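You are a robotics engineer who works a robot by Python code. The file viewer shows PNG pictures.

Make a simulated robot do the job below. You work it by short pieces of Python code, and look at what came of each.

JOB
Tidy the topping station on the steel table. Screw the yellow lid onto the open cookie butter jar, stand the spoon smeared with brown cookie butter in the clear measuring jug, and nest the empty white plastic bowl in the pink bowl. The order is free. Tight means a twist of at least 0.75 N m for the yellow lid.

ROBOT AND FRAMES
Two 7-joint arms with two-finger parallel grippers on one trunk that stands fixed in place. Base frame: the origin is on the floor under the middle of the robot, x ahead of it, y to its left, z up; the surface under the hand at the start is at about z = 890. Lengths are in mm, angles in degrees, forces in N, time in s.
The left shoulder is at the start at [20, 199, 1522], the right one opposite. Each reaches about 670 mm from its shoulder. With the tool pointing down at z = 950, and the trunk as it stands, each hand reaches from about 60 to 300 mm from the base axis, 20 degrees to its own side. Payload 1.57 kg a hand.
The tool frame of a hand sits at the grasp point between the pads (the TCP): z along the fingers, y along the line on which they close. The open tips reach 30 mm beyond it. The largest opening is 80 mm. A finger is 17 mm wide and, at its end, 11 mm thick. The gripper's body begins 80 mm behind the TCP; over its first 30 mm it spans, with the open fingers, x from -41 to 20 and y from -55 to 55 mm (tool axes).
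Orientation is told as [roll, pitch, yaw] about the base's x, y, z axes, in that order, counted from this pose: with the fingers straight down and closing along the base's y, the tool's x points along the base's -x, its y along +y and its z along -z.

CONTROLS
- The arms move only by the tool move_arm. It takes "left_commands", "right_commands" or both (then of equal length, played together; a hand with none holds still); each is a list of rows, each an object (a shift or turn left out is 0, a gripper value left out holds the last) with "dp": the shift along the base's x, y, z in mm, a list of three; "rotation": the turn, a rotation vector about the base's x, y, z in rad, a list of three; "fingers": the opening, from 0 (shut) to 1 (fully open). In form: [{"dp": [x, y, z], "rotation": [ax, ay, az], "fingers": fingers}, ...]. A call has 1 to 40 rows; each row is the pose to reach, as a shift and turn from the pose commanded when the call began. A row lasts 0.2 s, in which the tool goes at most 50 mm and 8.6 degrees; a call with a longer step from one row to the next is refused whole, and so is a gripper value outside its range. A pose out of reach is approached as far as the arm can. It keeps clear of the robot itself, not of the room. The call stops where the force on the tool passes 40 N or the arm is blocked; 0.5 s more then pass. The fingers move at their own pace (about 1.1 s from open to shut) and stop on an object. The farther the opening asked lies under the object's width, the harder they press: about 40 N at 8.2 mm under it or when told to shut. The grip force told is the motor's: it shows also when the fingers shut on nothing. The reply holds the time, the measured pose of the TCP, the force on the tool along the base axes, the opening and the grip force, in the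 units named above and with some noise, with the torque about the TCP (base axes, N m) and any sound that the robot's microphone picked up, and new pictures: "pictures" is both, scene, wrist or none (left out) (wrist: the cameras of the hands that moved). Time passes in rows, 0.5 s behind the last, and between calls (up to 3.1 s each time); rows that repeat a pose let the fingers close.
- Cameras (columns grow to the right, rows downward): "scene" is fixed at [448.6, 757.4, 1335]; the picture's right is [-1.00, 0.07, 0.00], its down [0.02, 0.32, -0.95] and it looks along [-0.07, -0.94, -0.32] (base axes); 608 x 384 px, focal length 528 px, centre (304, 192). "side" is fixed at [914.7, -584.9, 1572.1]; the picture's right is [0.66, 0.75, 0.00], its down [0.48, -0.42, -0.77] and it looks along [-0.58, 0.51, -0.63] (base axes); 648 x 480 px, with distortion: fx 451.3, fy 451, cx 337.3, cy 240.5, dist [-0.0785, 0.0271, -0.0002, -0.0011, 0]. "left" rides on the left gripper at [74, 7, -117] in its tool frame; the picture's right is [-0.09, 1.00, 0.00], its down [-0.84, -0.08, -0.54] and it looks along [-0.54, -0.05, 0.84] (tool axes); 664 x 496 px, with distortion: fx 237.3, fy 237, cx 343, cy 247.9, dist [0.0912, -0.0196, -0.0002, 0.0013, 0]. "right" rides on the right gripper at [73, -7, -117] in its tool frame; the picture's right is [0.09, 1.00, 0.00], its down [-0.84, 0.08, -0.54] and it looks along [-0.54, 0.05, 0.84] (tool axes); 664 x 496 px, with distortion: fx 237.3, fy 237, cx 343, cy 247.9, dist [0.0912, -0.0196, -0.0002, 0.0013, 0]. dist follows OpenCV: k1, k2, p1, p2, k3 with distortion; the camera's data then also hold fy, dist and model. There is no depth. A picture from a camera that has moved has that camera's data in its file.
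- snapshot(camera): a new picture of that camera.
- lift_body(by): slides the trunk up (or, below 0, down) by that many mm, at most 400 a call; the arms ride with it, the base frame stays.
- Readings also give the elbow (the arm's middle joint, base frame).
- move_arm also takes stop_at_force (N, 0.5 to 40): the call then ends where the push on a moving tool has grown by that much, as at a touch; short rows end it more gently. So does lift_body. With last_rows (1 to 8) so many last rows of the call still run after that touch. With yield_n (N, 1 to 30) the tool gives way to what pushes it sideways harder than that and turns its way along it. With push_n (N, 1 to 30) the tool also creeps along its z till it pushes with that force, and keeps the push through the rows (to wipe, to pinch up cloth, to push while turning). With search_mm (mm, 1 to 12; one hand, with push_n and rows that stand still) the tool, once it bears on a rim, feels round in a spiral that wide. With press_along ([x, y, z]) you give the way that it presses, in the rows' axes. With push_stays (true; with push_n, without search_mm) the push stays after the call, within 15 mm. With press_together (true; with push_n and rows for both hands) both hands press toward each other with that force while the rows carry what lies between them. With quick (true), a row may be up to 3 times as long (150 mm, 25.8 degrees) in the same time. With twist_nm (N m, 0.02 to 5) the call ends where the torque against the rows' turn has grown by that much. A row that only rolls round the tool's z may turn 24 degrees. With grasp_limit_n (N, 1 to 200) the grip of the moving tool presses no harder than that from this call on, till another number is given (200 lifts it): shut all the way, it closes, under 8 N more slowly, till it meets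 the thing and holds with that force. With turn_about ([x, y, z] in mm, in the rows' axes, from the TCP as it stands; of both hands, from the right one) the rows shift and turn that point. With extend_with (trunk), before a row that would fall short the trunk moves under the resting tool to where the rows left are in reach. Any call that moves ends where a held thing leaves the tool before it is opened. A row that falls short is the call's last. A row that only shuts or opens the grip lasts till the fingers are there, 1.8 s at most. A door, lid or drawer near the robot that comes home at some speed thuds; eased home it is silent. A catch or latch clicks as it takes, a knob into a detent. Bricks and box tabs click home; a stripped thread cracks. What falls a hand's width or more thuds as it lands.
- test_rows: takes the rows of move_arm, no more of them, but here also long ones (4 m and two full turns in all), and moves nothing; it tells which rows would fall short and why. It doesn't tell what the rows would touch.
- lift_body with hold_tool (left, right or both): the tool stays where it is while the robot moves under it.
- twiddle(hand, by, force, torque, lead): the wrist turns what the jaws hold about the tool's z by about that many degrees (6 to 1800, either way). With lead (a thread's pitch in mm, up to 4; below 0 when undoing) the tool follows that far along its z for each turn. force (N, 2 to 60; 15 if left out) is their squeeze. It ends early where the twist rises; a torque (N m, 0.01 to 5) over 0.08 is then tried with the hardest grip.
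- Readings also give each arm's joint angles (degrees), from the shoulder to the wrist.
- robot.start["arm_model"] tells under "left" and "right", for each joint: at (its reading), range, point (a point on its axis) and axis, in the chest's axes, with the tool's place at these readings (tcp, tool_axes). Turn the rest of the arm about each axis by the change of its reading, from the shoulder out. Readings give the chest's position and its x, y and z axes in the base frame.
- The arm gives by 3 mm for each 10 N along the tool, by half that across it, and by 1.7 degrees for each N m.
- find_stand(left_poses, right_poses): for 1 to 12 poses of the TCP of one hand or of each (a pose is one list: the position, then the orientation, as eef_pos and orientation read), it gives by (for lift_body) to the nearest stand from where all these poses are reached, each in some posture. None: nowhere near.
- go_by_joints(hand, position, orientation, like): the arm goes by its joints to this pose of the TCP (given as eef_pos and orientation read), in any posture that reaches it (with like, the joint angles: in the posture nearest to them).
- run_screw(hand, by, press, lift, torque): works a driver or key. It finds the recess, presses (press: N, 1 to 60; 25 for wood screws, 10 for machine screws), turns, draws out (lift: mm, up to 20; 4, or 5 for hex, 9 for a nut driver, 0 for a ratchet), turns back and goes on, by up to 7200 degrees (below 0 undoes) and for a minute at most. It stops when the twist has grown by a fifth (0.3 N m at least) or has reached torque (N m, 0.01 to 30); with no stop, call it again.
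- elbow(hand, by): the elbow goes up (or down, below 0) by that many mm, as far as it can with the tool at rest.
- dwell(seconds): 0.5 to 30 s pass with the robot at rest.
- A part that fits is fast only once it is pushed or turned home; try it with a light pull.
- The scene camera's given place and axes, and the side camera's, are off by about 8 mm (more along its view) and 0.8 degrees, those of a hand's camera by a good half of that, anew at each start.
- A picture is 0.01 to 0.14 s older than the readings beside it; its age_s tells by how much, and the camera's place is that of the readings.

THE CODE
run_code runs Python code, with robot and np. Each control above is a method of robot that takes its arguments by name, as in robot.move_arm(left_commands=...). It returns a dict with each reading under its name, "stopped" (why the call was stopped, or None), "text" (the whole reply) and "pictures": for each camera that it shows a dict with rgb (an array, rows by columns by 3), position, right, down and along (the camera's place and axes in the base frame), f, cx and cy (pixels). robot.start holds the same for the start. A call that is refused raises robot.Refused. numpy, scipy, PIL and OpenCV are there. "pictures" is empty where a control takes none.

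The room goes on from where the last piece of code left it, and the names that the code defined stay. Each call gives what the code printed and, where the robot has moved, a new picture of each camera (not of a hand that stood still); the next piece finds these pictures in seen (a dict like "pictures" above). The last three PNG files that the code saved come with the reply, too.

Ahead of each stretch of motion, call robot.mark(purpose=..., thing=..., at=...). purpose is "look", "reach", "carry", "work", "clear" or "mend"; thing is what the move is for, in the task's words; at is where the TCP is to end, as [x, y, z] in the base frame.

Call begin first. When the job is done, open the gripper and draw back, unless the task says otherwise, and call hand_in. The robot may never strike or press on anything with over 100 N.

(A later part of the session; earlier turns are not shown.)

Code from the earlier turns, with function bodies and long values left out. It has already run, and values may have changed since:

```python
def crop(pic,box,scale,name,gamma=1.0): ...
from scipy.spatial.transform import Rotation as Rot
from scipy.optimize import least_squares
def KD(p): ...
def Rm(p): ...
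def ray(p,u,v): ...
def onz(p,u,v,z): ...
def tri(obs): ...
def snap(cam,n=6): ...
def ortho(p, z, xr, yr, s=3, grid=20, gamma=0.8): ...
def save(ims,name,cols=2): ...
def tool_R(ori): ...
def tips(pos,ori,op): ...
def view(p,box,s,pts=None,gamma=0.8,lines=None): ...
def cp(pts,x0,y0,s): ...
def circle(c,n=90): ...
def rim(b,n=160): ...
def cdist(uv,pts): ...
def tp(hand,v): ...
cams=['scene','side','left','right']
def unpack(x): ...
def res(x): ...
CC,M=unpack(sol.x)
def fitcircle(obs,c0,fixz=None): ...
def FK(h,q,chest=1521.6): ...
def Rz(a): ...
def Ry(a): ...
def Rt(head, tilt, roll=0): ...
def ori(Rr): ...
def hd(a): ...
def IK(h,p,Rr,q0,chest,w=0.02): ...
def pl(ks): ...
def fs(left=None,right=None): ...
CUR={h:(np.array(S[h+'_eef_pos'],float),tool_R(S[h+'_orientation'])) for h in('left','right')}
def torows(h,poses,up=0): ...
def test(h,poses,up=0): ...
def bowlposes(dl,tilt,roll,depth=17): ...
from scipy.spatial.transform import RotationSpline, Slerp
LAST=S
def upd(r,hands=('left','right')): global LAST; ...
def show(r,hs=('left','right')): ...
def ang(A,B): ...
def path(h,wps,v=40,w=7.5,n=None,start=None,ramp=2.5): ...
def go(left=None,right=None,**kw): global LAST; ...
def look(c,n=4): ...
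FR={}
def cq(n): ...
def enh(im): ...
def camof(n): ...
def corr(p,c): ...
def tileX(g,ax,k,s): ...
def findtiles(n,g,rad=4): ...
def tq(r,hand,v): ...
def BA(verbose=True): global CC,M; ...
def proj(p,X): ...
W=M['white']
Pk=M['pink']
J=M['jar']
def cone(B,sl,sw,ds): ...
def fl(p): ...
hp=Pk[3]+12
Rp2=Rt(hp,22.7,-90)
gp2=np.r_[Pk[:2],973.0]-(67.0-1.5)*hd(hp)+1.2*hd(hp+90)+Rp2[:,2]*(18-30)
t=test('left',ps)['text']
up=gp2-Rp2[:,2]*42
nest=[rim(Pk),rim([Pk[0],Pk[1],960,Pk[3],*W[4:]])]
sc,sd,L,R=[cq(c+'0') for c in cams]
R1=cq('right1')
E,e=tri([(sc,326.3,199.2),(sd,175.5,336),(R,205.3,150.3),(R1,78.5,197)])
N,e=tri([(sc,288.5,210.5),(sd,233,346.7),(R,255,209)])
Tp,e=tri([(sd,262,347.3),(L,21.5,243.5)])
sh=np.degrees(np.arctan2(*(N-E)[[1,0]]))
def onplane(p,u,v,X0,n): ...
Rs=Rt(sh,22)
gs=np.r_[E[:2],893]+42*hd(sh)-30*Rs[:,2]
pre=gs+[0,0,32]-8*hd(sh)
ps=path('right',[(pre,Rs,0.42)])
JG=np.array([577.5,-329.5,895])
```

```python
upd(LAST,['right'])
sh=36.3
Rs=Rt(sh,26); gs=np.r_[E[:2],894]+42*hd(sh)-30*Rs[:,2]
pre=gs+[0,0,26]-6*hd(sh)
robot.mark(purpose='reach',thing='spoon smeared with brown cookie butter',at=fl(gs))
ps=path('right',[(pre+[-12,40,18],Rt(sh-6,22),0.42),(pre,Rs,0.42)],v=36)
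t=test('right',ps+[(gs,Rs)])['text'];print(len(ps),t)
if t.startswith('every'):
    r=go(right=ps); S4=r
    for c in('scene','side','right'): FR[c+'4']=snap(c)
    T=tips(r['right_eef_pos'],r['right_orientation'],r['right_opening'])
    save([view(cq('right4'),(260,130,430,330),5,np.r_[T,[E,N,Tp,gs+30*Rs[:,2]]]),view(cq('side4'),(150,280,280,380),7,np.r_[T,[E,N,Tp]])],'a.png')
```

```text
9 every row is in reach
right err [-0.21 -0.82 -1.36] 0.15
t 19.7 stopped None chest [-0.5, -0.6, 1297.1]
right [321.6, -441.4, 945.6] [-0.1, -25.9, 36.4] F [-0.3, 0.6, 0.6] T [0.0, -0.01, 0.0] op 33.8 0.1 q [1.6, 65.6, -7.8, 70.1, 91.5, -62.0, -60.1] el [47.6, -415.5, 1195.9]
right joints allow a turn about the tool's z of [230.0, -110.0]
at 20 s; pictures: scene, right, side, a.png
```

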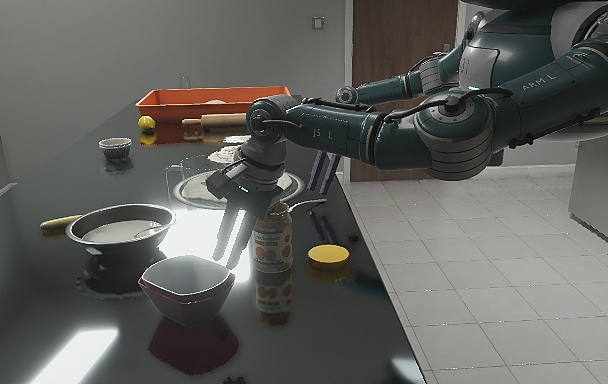

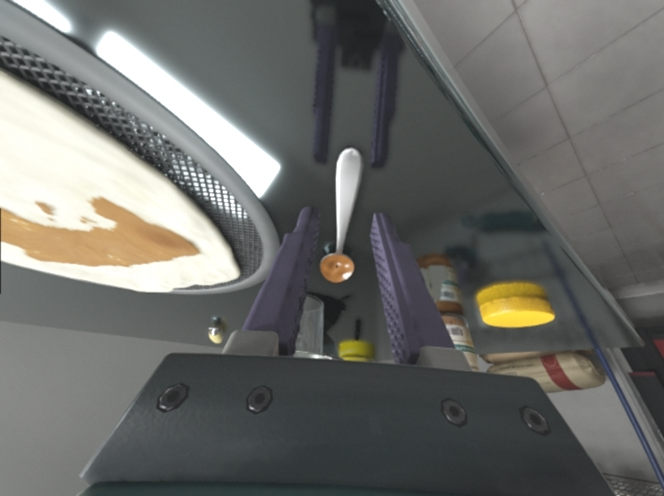

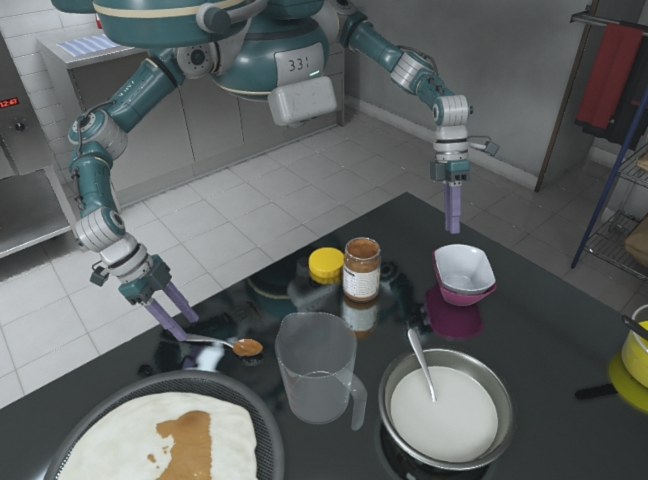

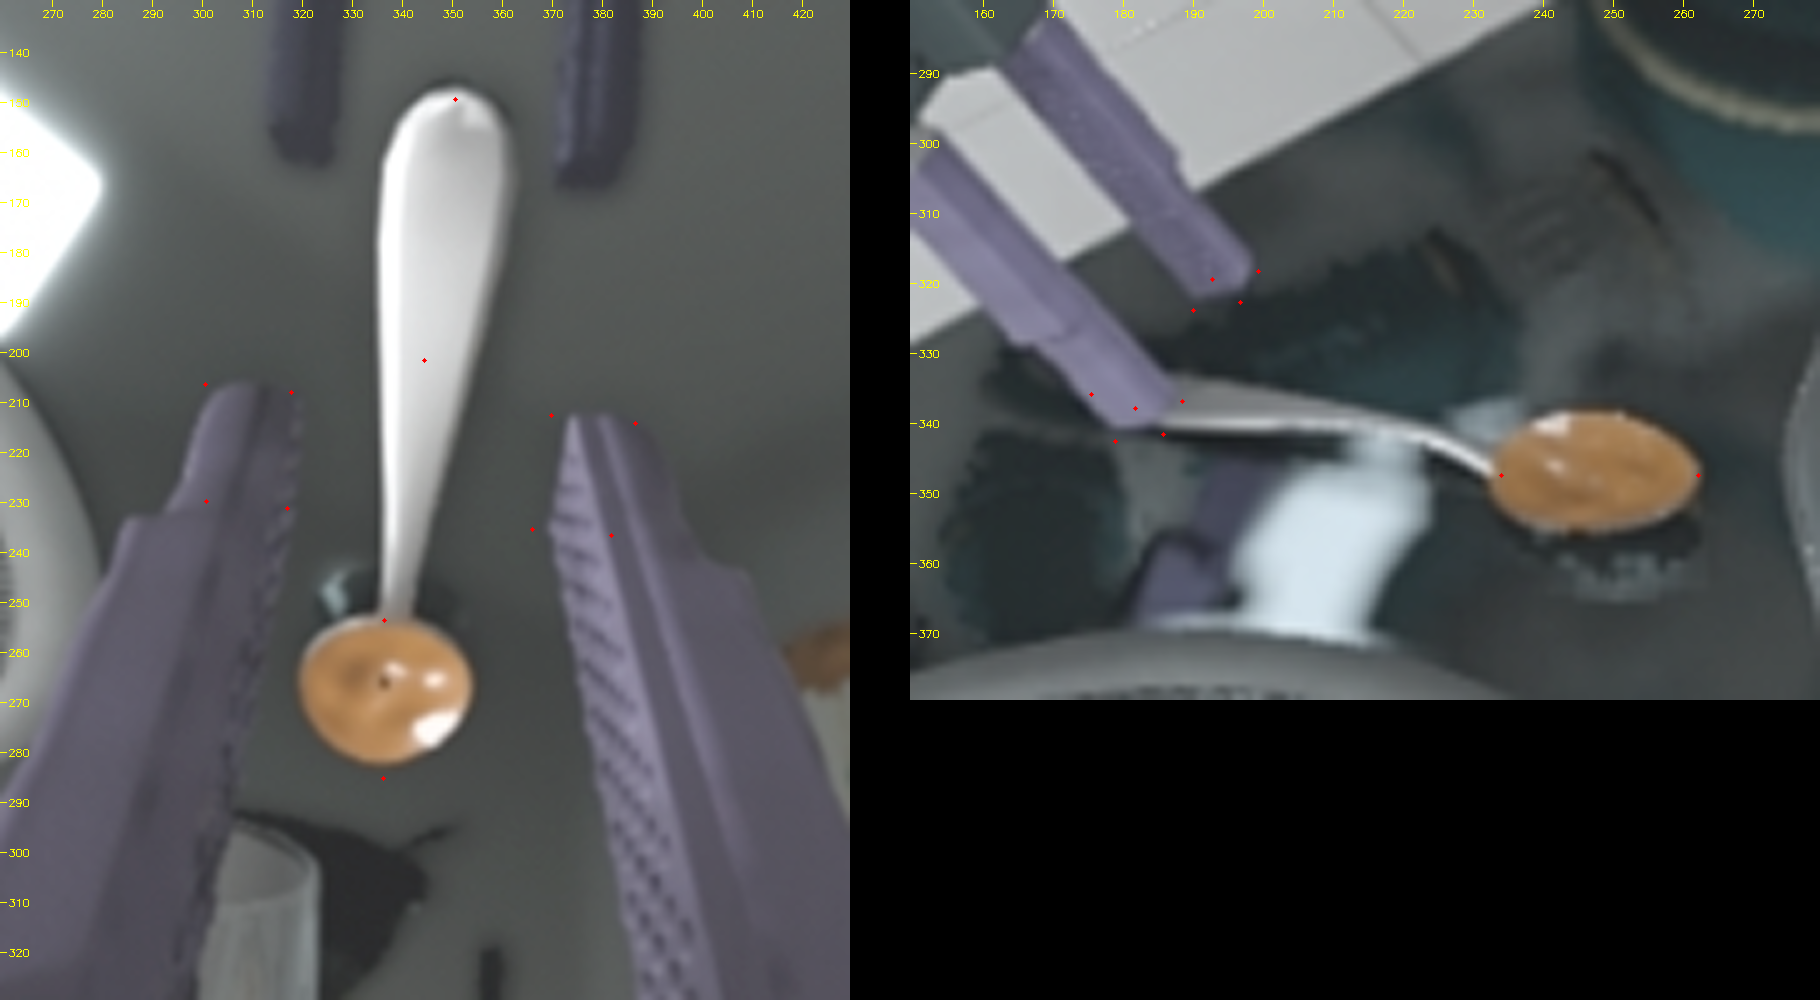

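```python
R4=cq('right4')
for v,uv in(([-8,-18,30],(324,163)),([-8,18,30],(372,166.5))):
    X=tq(S4,'right',v)
    s=least_squares(lambda z:proj(R4,[X[0],X[1],2*z[0]-X[2]])[0]-uv,[889.]); print(X,s.x,s.fun,proj(R4,X))
Tp,e=tri([(sd,262,347.3),(L,21.5,243.5),(R4,336,282)]);print(Tp,e)
E,e=tri([(sc,326.3,199.2),(sd,175.5,336),(R,205.3,150.3),(R1,78.5,197),(R4,350,147.7)]);print(E,e)
print(np.degrees(np.arctan2(*(Tp-E)[[1,0]])),np.linalg.norm(Tp-E))
for (a,b_,v,z) in[(336.3,361,165,893.5),(335,358.5,180,895.5),(335.5,354,200,897.5),(336,348.5,220,900)]:
    A_,B_=onz(R4,a,v,z),onz(R4,b_,v,z); print((A_-E)@hd(sh),(A_-B_)@hd(sh+90),((A_+B_)/2-gs)@hd(sh+90))
```

```text
[ 348.64 -443.89  922.14] [887.77] [0.26 0.03] [[315.37 230.43]]
[ 327.3  -414.9   922.08] [887.26] [-4.6  0. ] [[367.62 234.87]]
[ 442.21 -349.89  903.8 ] [1.27 1.45 1.83]
[ 303.36 -454.43  891.23] [0.74 0.28 1.2  0.62 0.6 ]
36.972744871393125 174.2613652418627
10.637867822298933 -15.35752004074849 -0.17058857629478275
20.984590532913646 -15.41233399717407 -0.29450407035671144
37.62624045745571 -13.191091157939086 -0.047798994797136916
57.32414995612585 -9.74808194674136 -0.14905619862856812
at 20 s; pictures: none, as the robot has not moved
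```

```python
sh=36.8
Rs=Rt(sh,26); gs=np.r_[E[:2],894]+39*hd(sh)-30*Rs[:,2]
robot.mark(purpose='reach',thing='spoon smeared with brown cookie butter',at=fl(gs))
ps=path('right',[(gs,Rs,0.42)],v=11)+[(gs,Rs,0.0)]
r=go(right=ps); S5=r
FR['right5']=snap('right')
save([view(cq('right5'),(260,130,430,330),5,np.r_[[E,Tp]]),view(look('side'),(150,280,280,380),7,np.r_[[E,Tp]])],'a.png')
```

```text
right err [-1.55  1.84  0.14] 0.22
t 22.0 stopped None chest [-0.5, -0.6, 1297.1]
right [322.5, -437.1, 921.1] [0.0, -25.8, 36.9] F [0.2, -0.3, 0.1] T [-0.01, 0.03, -0.02] op 13.8 39.6 q [5.9, 61.0, -10.8, 64.3, 88.9, -61.3, -64.0] el [56.0, -407.4, 1176.4]
right joints allow a turn about the tool's z of [230.0, -100.0]
at 22 s; pictures: scene, right, side, a.png
```

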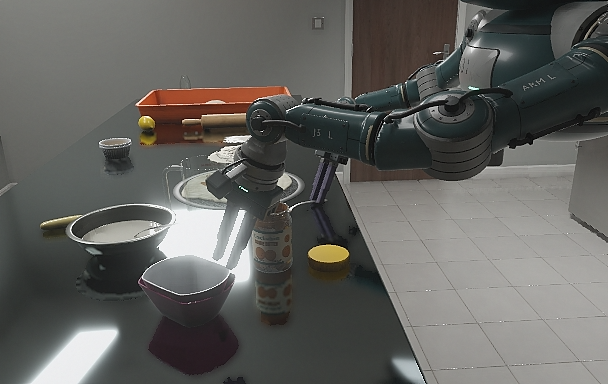

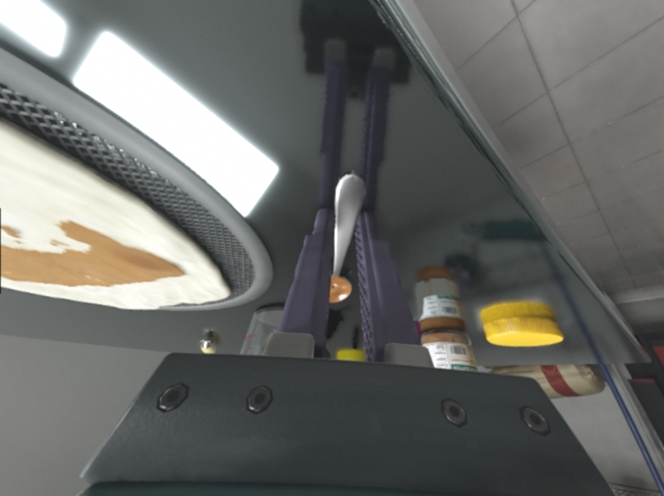

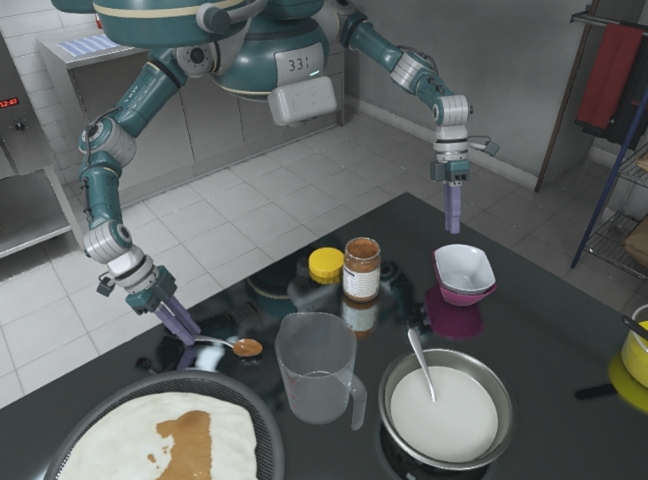

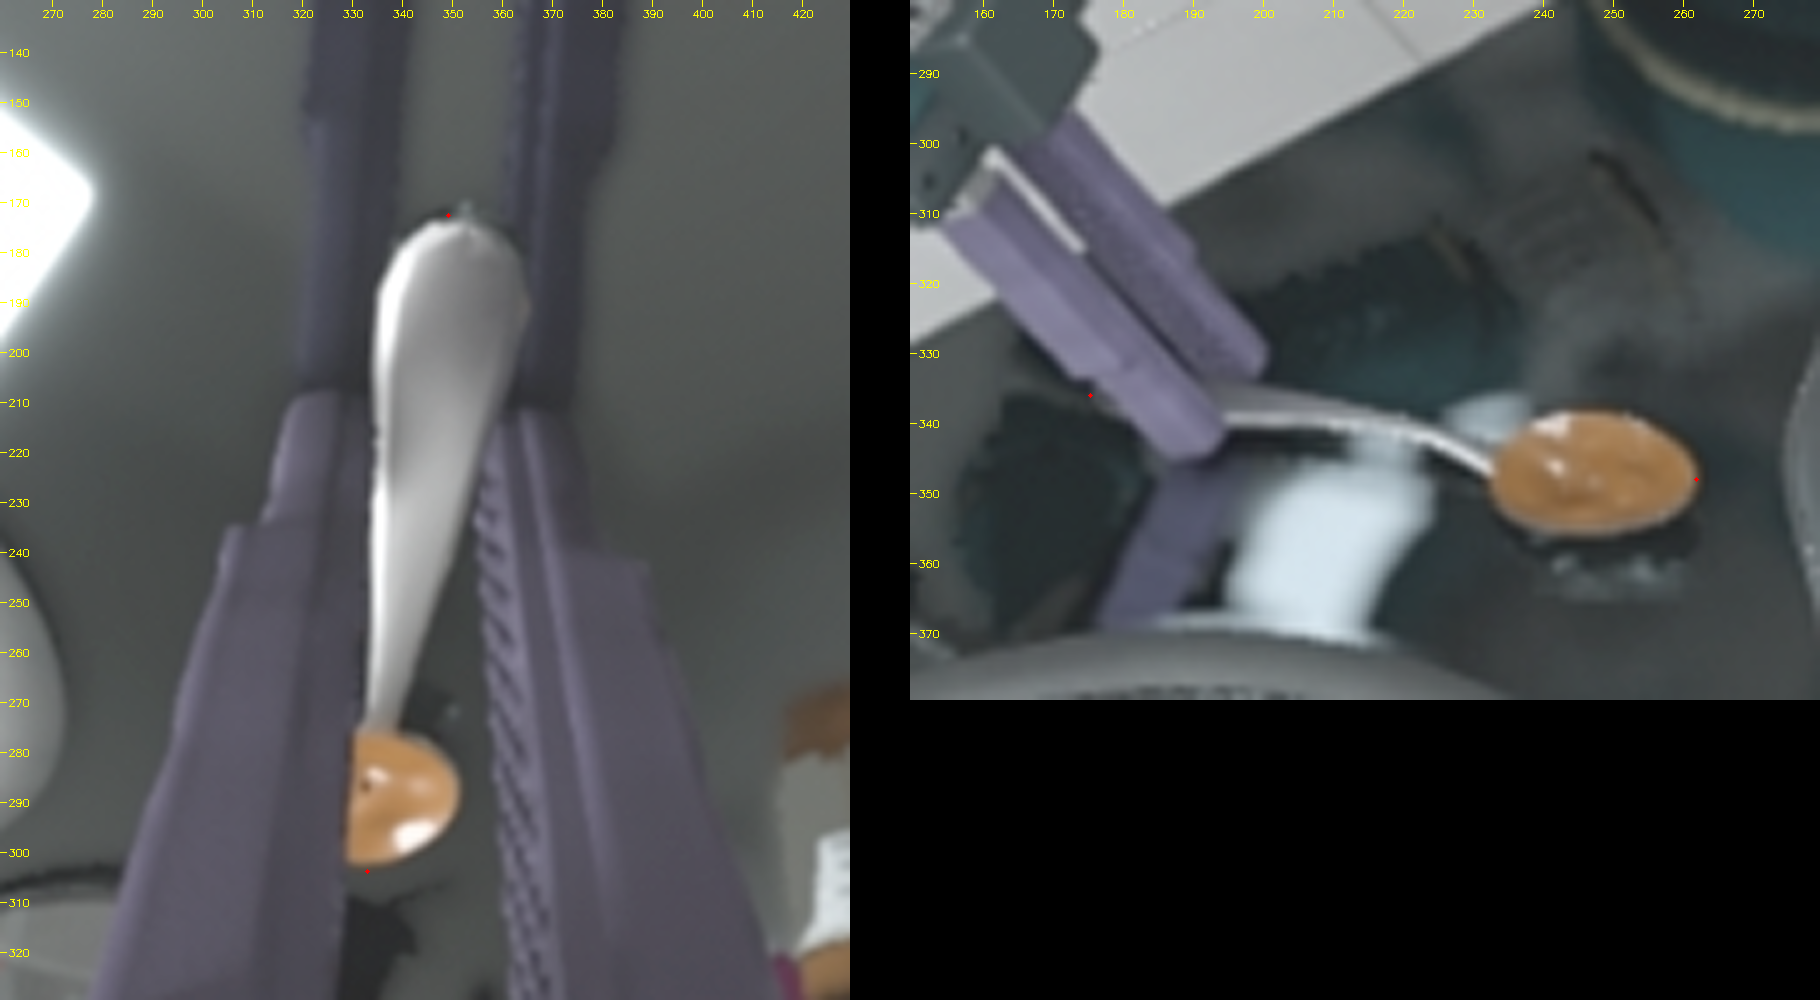

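```python
def intool(r,h,X): return tool_R(r[h+'_orientation']).T@(np.array(X)-r[h+'_eef_pos'])
tipT=intool(S5,'right',Tp); endT=intool(S5,'right',E); endT[1]=0; print(tipT,endT)
jt=fitcircle([(sd,[(275,345),(278,358),(282,364),(300,375.5),(315,377.3),(333,373.5),(347,363),(356,345),(352,330),(333,314),(320,312)]),(sc,[(181,163),(186.5,158),(200,155),(189,168),(198,169),(209,169),(230,165)]),(L,[(34,331),(45,339),(51,349),(27,357),(10,354)])],[580,-310,1030,57])[0]
jb=fitcircle([(sd,[(293,386),(302,376),(313,372),(322,371),(335,375),(343,383)]),(L,[(58,282),(62,289),(70,295),(83,300),(89,301)])],[580,-310,895,50])[0]
print(jt,jb)
hj=-20
def spoonpose(tip,tilt): 
    Rj=Rt(hj,tilt,180); return np.array(tip)-Rj@tipT,Rj
above=spoonpose(np.r_[jt[:2],jt[2]+22],60); fin=spoonpose(np.r_[jt[:2],894],53)
for p,Rr in(above,fin):
    d=Rr@(endT-tipT); print(p,'lean',np.degrees(np.arctan2(d@hd(hj),d[2])),'fingertip',p+30*Rr[:,2]-np.r_[jt[:3]])
sl=Slerp([0,1],Rot.from_matrix([Rs,above[1]]))
ps=path('right',[(gs+[3,2,45],Rs),(gs+[35,20,160],sl(.3).as_matrix()),(above[0]+[-110,-35,-12],sl(.7).as_matrix()),above],v=36,w=7.6)
for p,Rr,_ in ps:
    X=p+Rr@tipT; print(p.round(0),X.round(0),'jug',round(np.linalg.norm(X[:2]-jt[:2])),round(X[2]-jt[2]))
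print(len(ps),test('right',ps+[fin])['text'])
```

```text
[-125.8    -2.14   80.03] [36.15  0.   15.7 ]
[ 577.54 -330.38 1035.74   58.85] [ 577.33 -329.25  893.74   46.77]
[ 570.78 -330.2  1206.7 ] lean 8.337477447141199 fingertip [ 17.66  -8.71 155.96]
[ 587.89 -336.43 1042.63] lean 15.337477447141188 fingertip [ 32.87 -14.24 -11.16]
[ 325. -439.  931.] [ 444. -352.  914.] jug 135 -122
[ 326. -438.  955.] [ 446. -351.  938.] jug 133 -98
[ 329. -435.  984.] [ 444. -342.  963.] jug 134 -73
[ 334. -433. 1007.] [ 440. -332.  978.] jug 138 -57
[ 339. -430. 1028.] [ 436. -323.  991.] jug 141 -45
[ 345. -427. 1047.] [ 433. -316. 1001.] jug 145 -35
[ 352. -423. 1065.] [ 431. -309. 1009.] jug 148 -26
[ 360. -419. 1083.] [ 429. -304. 1017.] jug 151 -18
[ 369. -413. 1101.] [ 429. -299. 1026.] jug 151 -10
[ 380. -407. 1120.] [ 432. -295. 1035.] jug 150 0
[ 393. -399. 1139.] [ 436. -292. 1045.] jug 147 9
[ 407. -391. 1157.] [ 442. -290. 1053.] jug 141 18
[ 423. -383. 1173.] [ 450. -289. 1060.] jug 134 24
[ 439. -375. 1185.] [ 460. -290. 1064.] jug 124 29
[ 455. -368. 1193.] [ 471. -293. 1065.] jug 113 29
[ 471. -361. 1197.] [ 483. -297. 1063.] jug 101 27
[ 489. -354. 1200.] [ 497. -303. 1061.] jug 85 25
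[ 508. -348. 1203.] [ 514. -309. 1059.] jug 67 23
[ 529. -342. 1205.] [ 534. -316. 1058.] jug 46 22
[ 550. -336. 1206.] [ 555. -323. 1058.] jug 24 22
[ 565. -332. 1207.] [ 571. -328. 1058.] jug 7 22
[ 571. -330. 1207.] [ 578. -330. 1058.] jug 0 22
22 every row is in reach
at 22 s; pictures: scene, side
```

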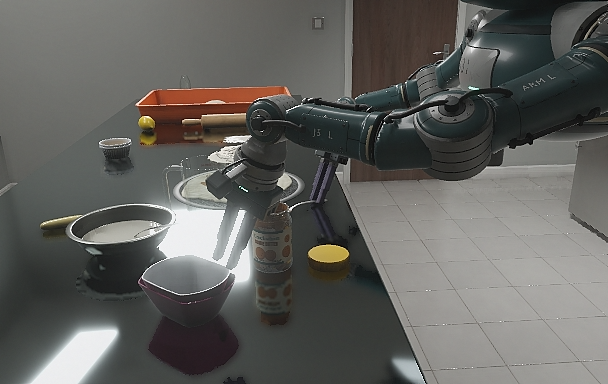

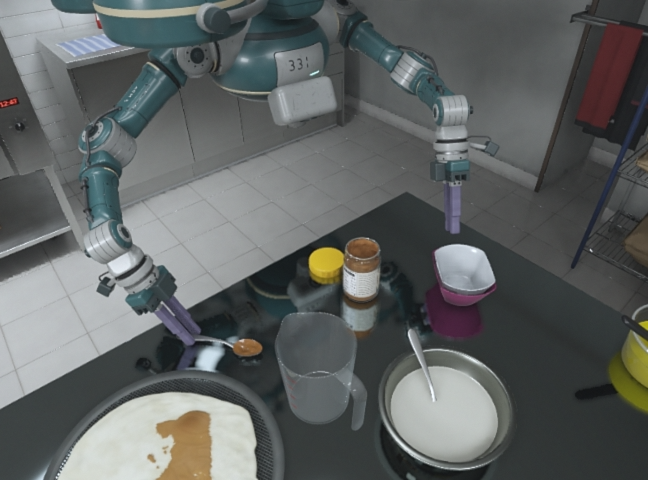

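```python
robot.mark(purpose='carry',thing='spoon smeared with brown cookie butter',at=fl(fin[0]))
r=go(right=ps); S6=r
for c in('scene','side','right'): FR[c+'6']=snap(c)
pts=np.array([tq(r,'right',tipT),tq(r,'right',endT)]); jl=[circle(jt),circle(jb)]
save([view(cq('right6'),(250,130,450,400),4,pts,lines=jl),view(cq('side6'),(220,150,400,440),4,pts,lines=jl)],'a.png')
```

```text
right err [ 0.42  0.5  -0.6 ] 0.25
t 26.9 stopped None chest [-0.5, -0.6, 1297.1]
right [571.2, -329.7, 1206.1] [-0.4, 60.0, 159.8] F [0.4, 0.1, -0.5] T [-0.01, 0.01, 0.03] op 13.8 40.2 q [69.5, 43.2, -52.1, 80.2, 26.0, -68.1, -130.4] el [201.8, -349.4, 1248.1]
right joints allow a turn about the tool's z of [360.0, -50.0]
at 27 s; pictures: scene, right, side, a.png
```

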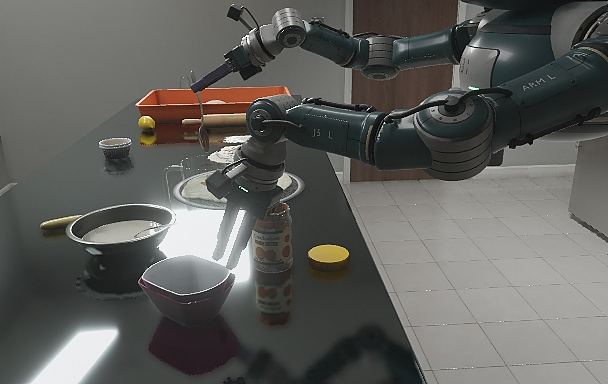

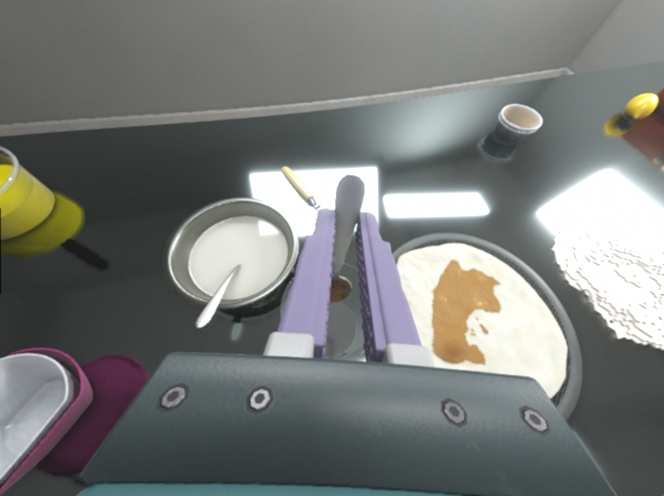

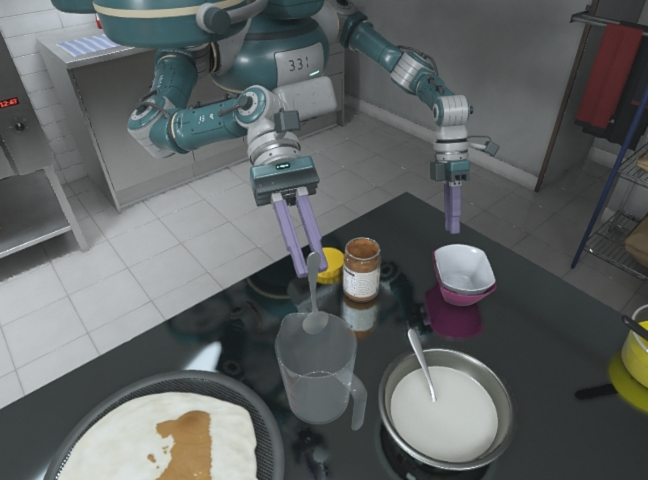

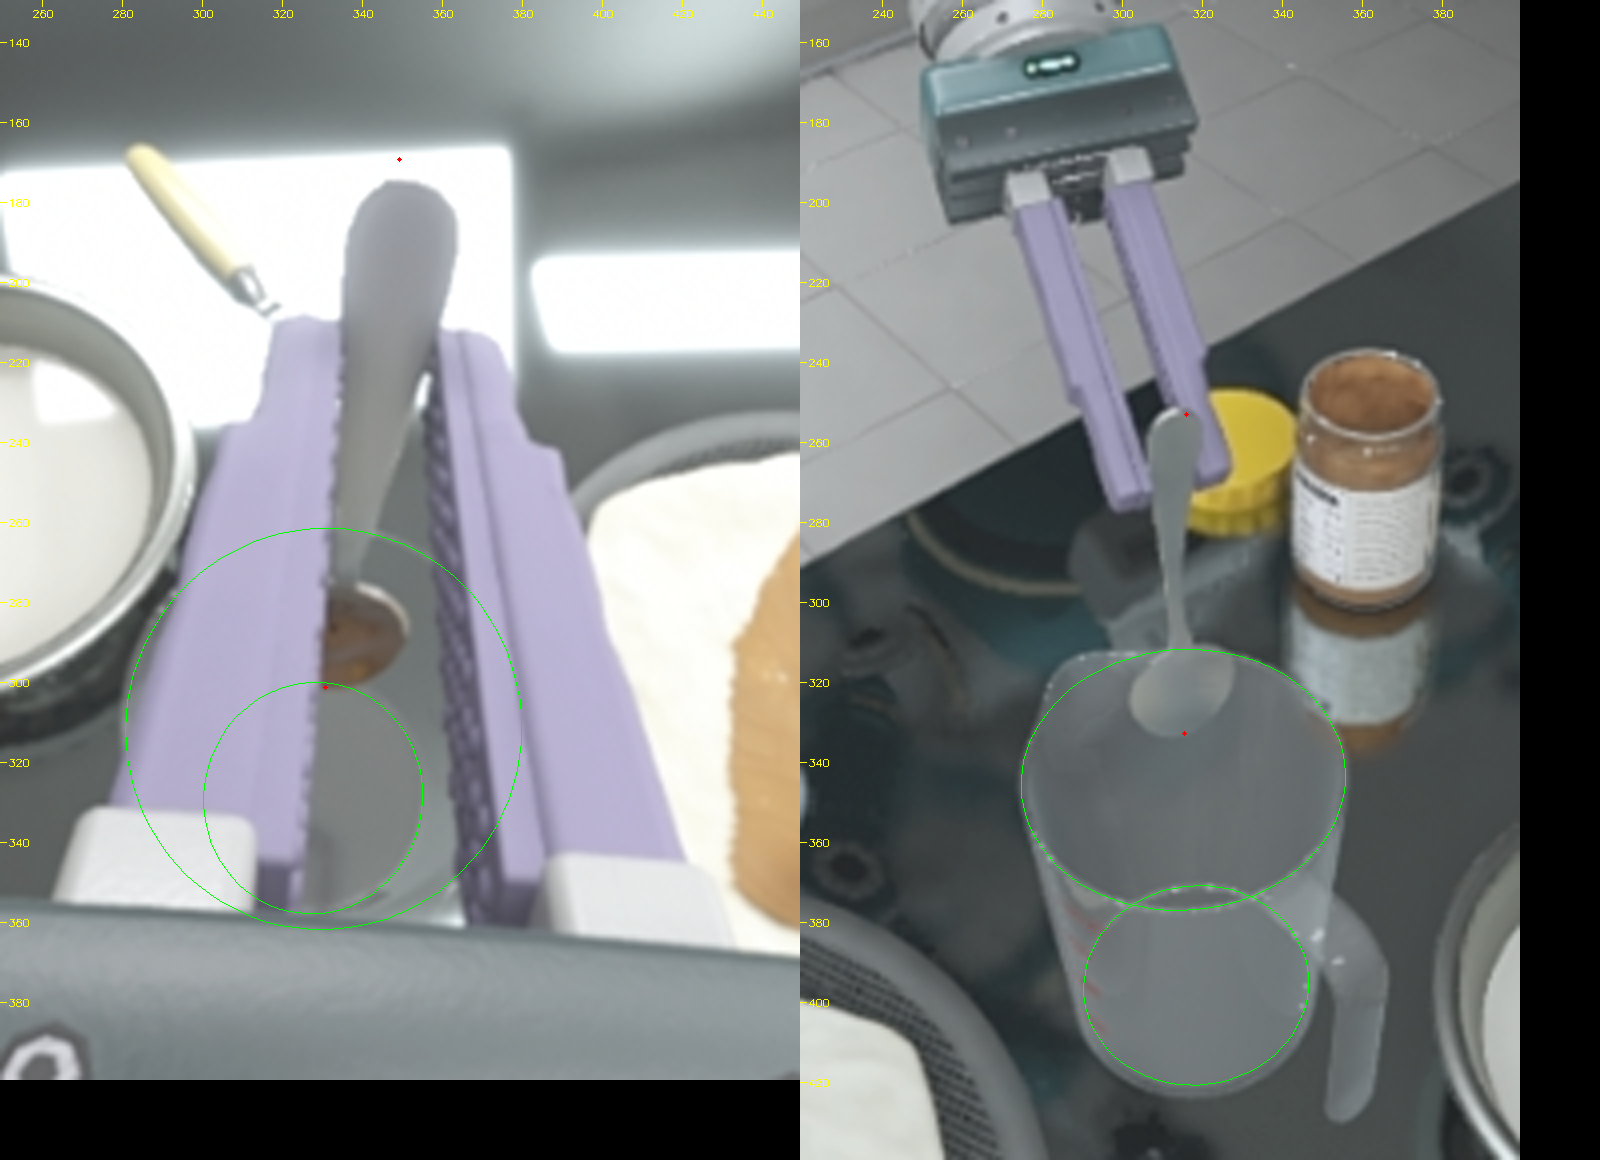

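```python
c0=jt[:2]+2*hd(hj)[:2]+1.5*hd(hj+90)[:2]
k1=spoonpose(np.r_[c0,899],53); k2=spoonpose(np.r_[c0,888],53)
ps=path('right',[k1],v=26)
print(test('right',ps+[k2])['text'])
r=go(right=ps)
if not r['stopped']:
    r=go(right=path('right',[k2],n=7,ramp=0.1),stop_at_force=1.8)
pts=np.array([tq(r,'right',tipT),tq(r,'right',endT)])
save([view(look('right'),(210,130,470,400),3,pts,lines=jl),view(look('side'),(240,260,400,440),5,pts,lines=jl)],'a.png')
```

```text
every row is in reach
right err [-0.58  1.   -0.83] 0.22
t 29.0 stopped None chest [-0.5, -0.6, 1297.1]
right [589.7, -334.7, 1046.8] [0.2, 53.1, 160.0] F [-0.5, -0.1, -0.7] T [0.01, 0.0, 0.05] op 13.8 40.1 q [59.9, 31.7, -56.8, 51.6, 22.1, -45.2, -129.2] el [213.1, -304.6, 1199.2]
right joints allow a turn about the tool's z of [360.0, -90.0]
right err [0.02 0.2  8.77] 0.22
t 30.2 stopped stopped in row 4 (right hand): the force on the tool changed by as much as was asked; the commanded pose now lies on the row's line, as far along as the tool got chest [-0.5, -0.6, 1297.1]
right [590.3, -335.5, 1045.4] [0.2, 53.1, 160.0] F [-0.5, 0.3, 0.1] T [0.0, -0.04, 0.02] op 13.8 40.1 q [59.8, 31.4, -56.8, 50.9, 21.9, -44.7, -129.1] el [213.6, -303.9, 1199.8]
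right joints allow a turn about the tool's z of [360.0, -90.0]
stopped in row 4 (right hand) the force on the tool changed by as much as was asked; the commanded pose now lies on the row's line, as far along as the tool got
at 30 s; pictures: scene, right, side, a.png
```

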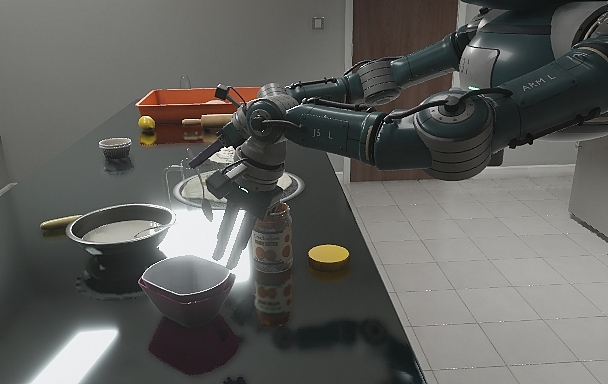

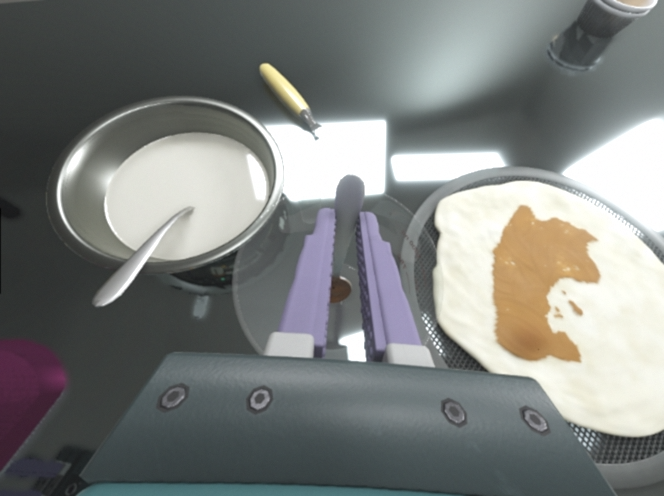

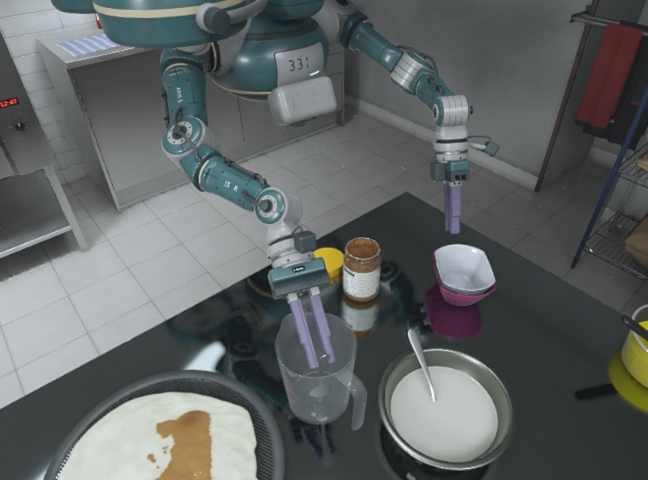

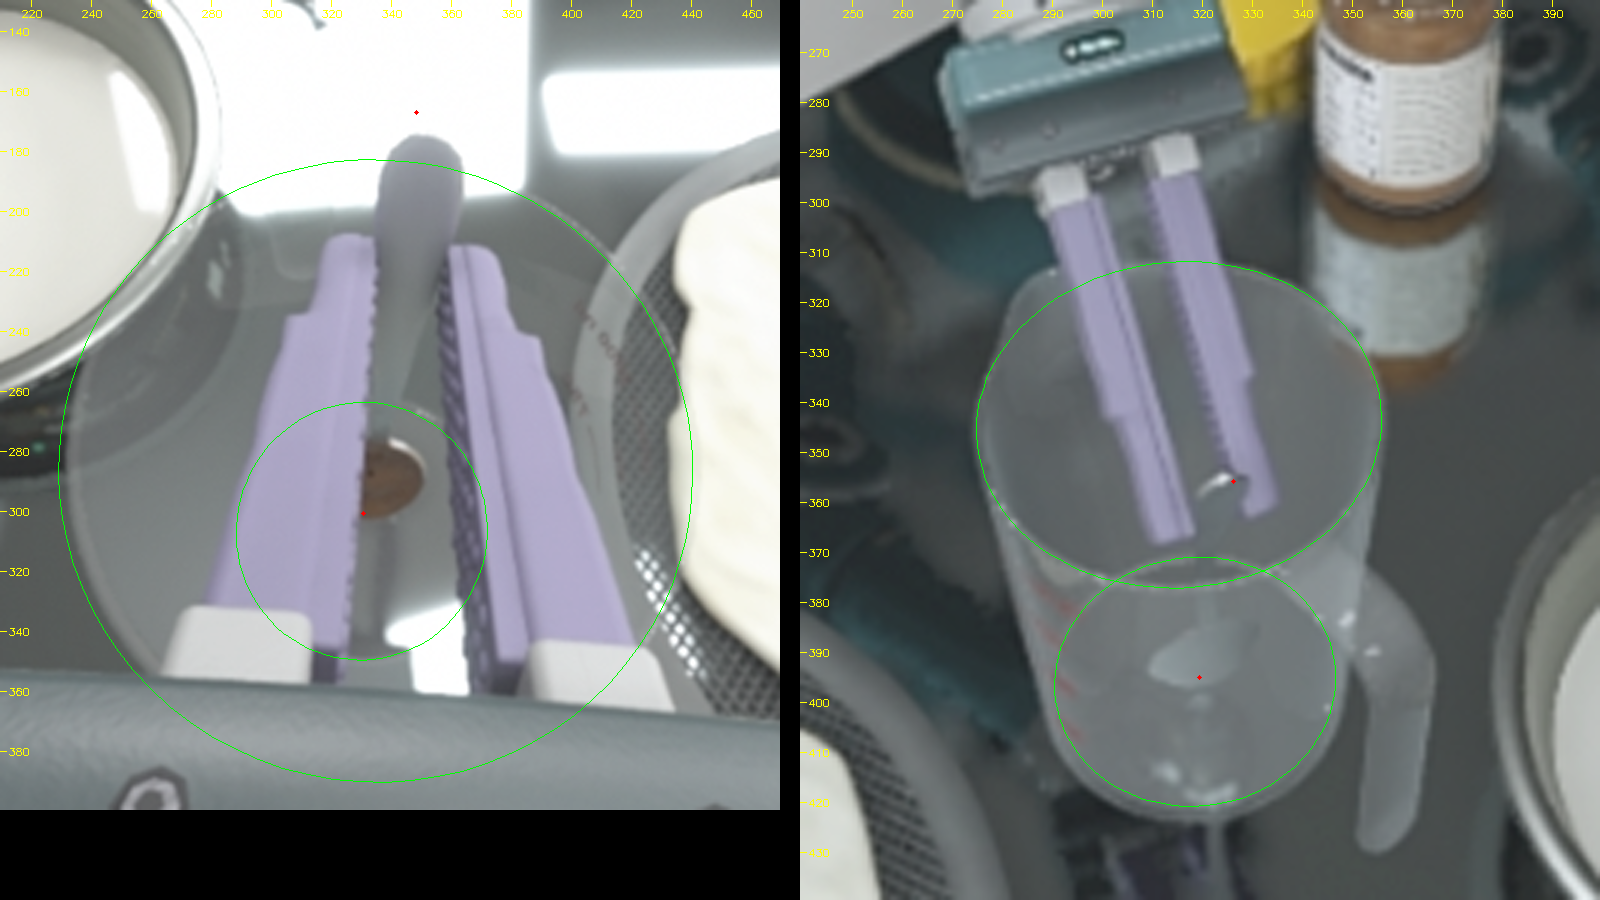

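```python
p,Rr=CUR['right']; out=p-Rr[:,2]*55+[0,0,10]
robot.mark(purpose='clear',thing='spoon smeared with brown cookie butter',at=fl(out))
r=go(right=[(p,Rr,0.31)]+path('right',[(out,Rr,0.31)],v=22))
save([view(look('right'),(210,100,470,370),3,lines=jl),view(look('side'),(240,260,400,440),5,lines=jl),view(look('scene'),(150,110,270,240),6,lines=jl)],'a.png')
```

```text
right err [-0.94 -0.12  0.68] 0.13
t 32.2 stopped None chest [-0.5, -0.6, 1297.1]
right [548.1, -320.4, 1089.1] [0.0, 53.1, 159.9] F [-0.4, -1.3, 0.2] T [-0.02, -0.03, 0.0] op 24.5 0.1 q [56.2, 43.5, -54.9, 80.8, 22.0, -62.2, -122.3] el [187.5, -346.7, 1202.6]
right joints allow a turn about the tool's z of [320.0, -80.0]
at 32 s; pictures: scene, right, side, a.png
```

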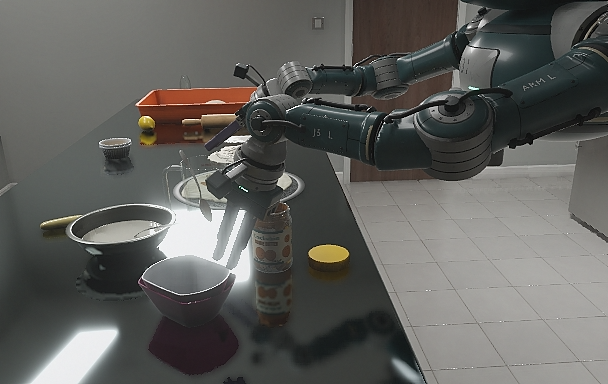

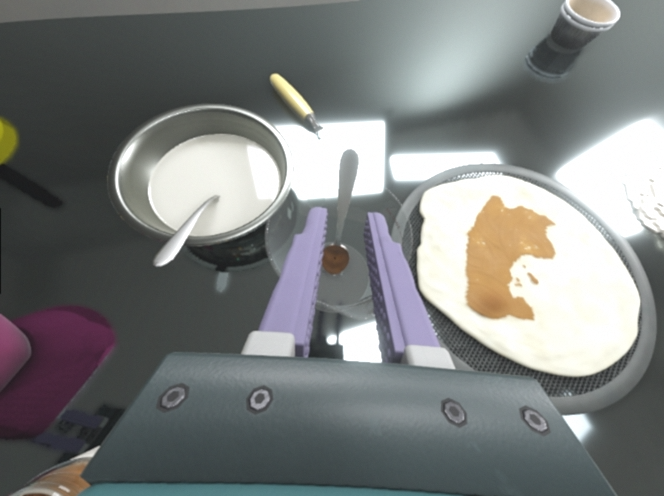

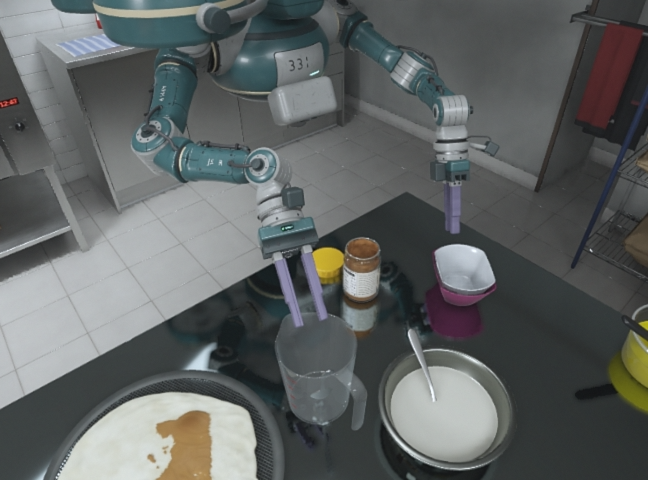

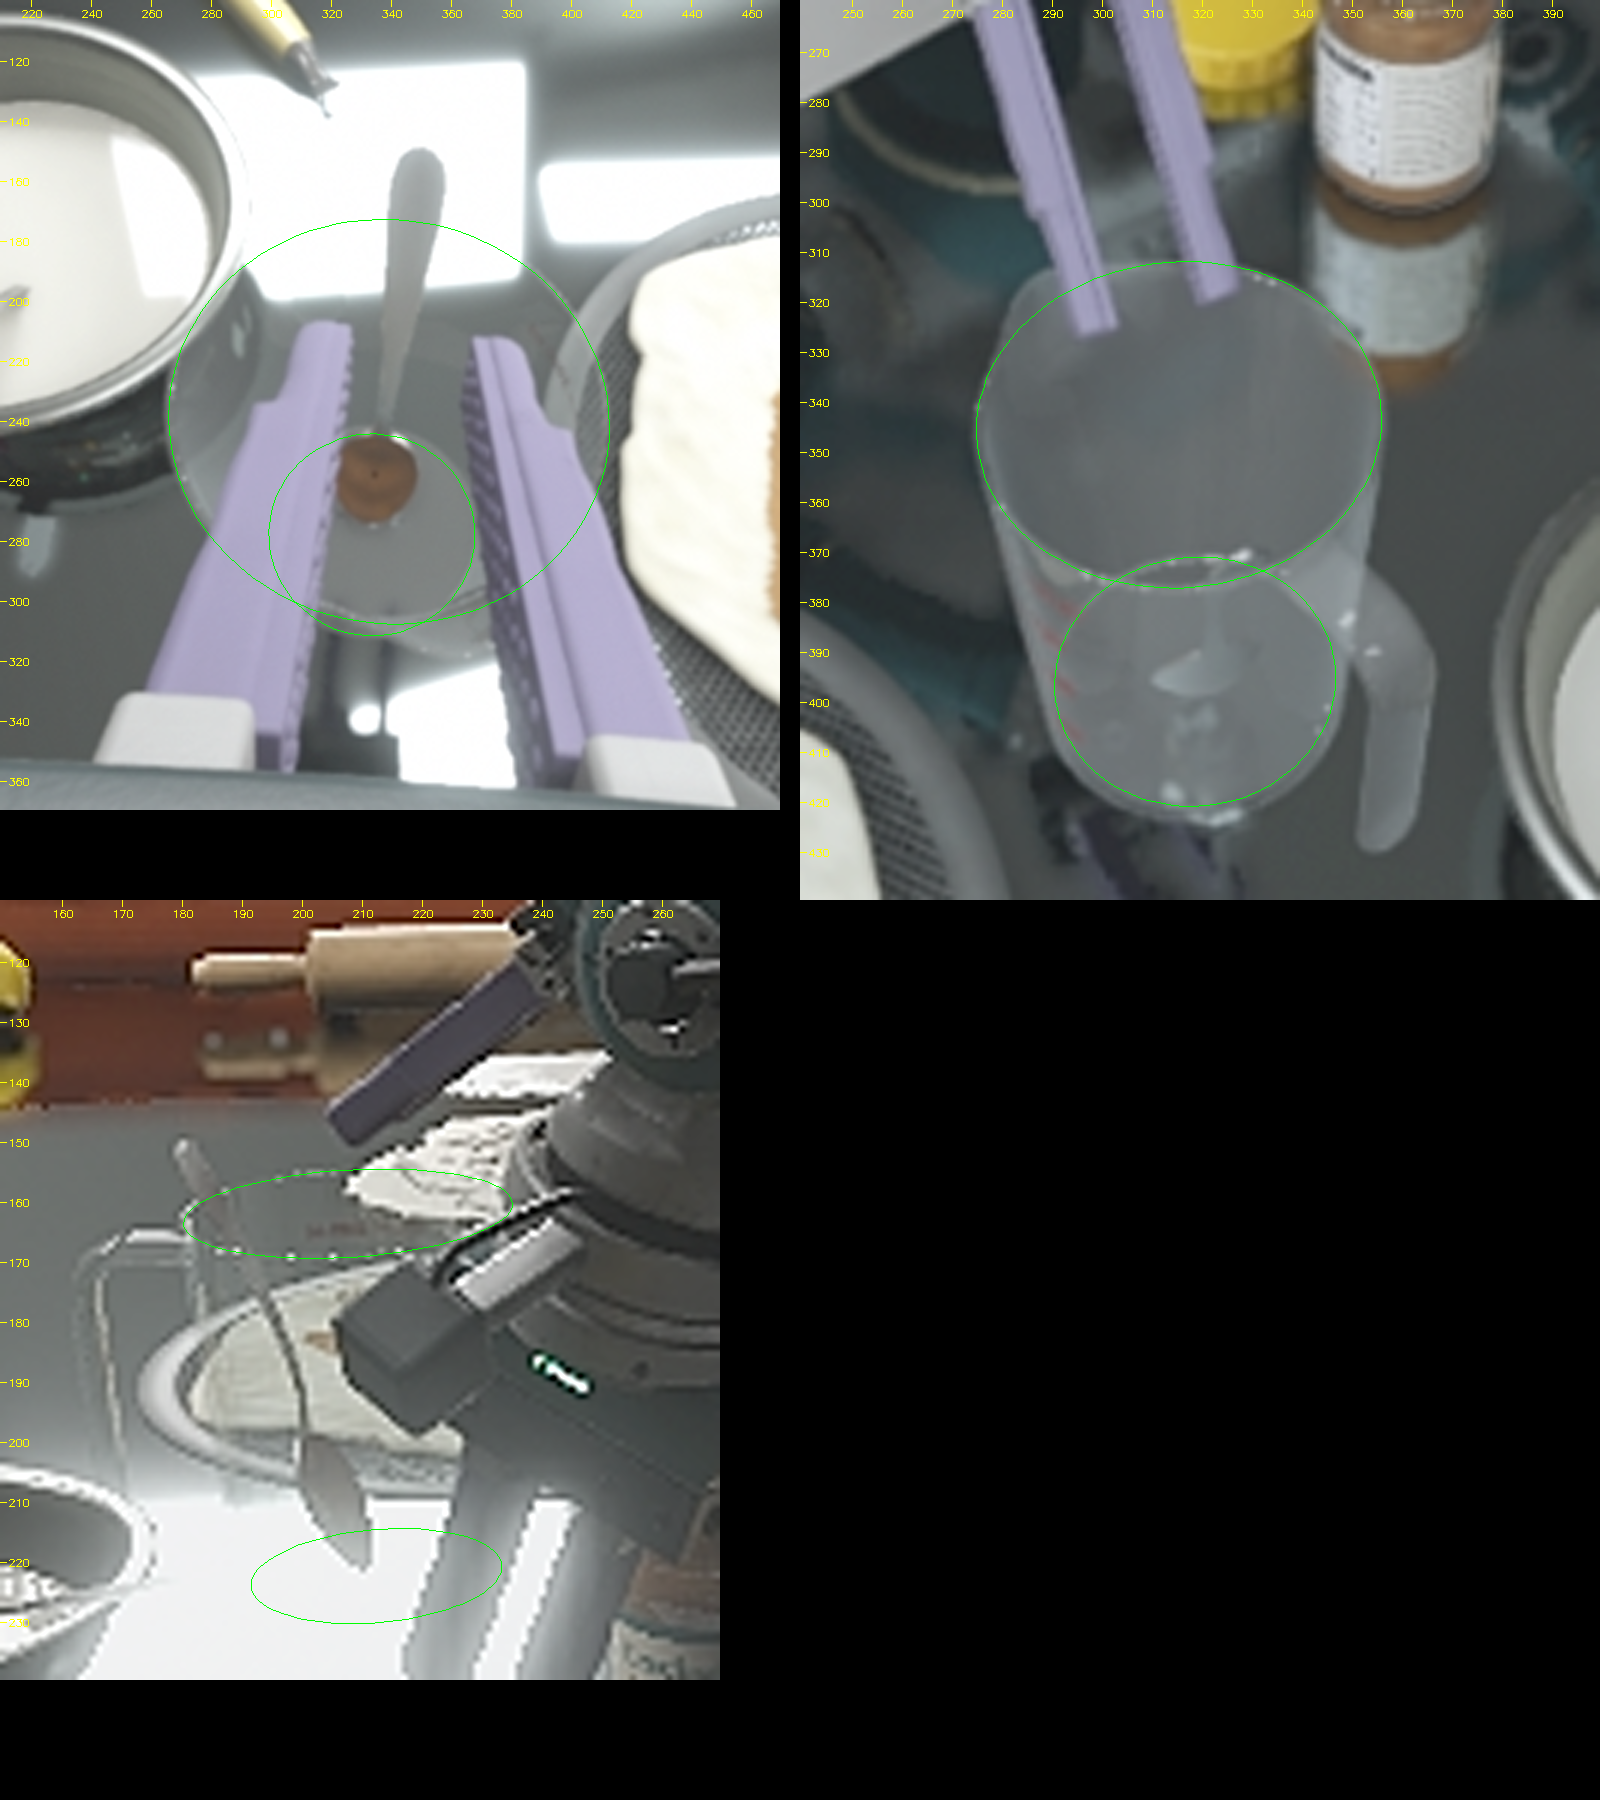

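```python
Ld=M['lid']
for yaw in (140,150,160):
    Rl=Rt(yaw,0); pre=np.r_[Ld[:2],Ld[2]+42]
    sl=Slerp([0,1],Rot.from_matrix([CUR['right'][1],Rl]))
    ps=path('right',[(np.array([455,-275,1085]),sl(.38).as_matrix(),1.0),(np.array([355,-150,1010]),sl(.85).as_matrix()),(pre,Rl)],v=38)
    for y0 in (180,195):
        scr=[(np.r_[J[:2],1023],Rt(a,0)) for a in np.arange(y0,-170,-30)]
        print(yaw,y0,len(ps),test('right',ps+[(pre-[0,0,30],Rl),(pre+[0,0,110],Rl),(np.r_[J[:2],1055],Rt(y0,0))]+scr)['text'][:150],len(ps)+3+len(scr))
```

```text
140 180 12 right hand would fall short: row 23, 24, 25, 26, 27 (row 23: the arm would meet the robot's body; short by 0.0 mm and 86.0 degrees; another posture of 27
140 195 12 right hand would fall short: row 24, 25, 26, 27, 28 (row 24: the arm would meet the robot's body; short by 0.0 mm and 72.0 degrees; another posture of 28
150 180 12 right hand would fall short: row 23, 24, 25, 26, 27 (row 23: the arm would meet the robot's body; short by 0.0 mm and 84.0 degrees; another posture of 27
150 195 12 right hand would fall short: row 24, 25, 26, 27, 28 (row 24: the arm would meet the robot's body; short by 0.0 mm and 72.0 degrees; another posture of 28
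160 180 12 right hand would fall short: row 23, 24, 25, 26, 27 (row 23: the arm would meet the robot's body; short by 0.0 mm and 83.0 degrees; another posture of 27
160 195 12 right hand would fall short: row 24, 25, 26, 27, 28 (row 24: the arm would meet the robot's body; short by 0.0 mm and 72.0 degrees; another posture of 28
at 32 s; pictures: scene, side
```

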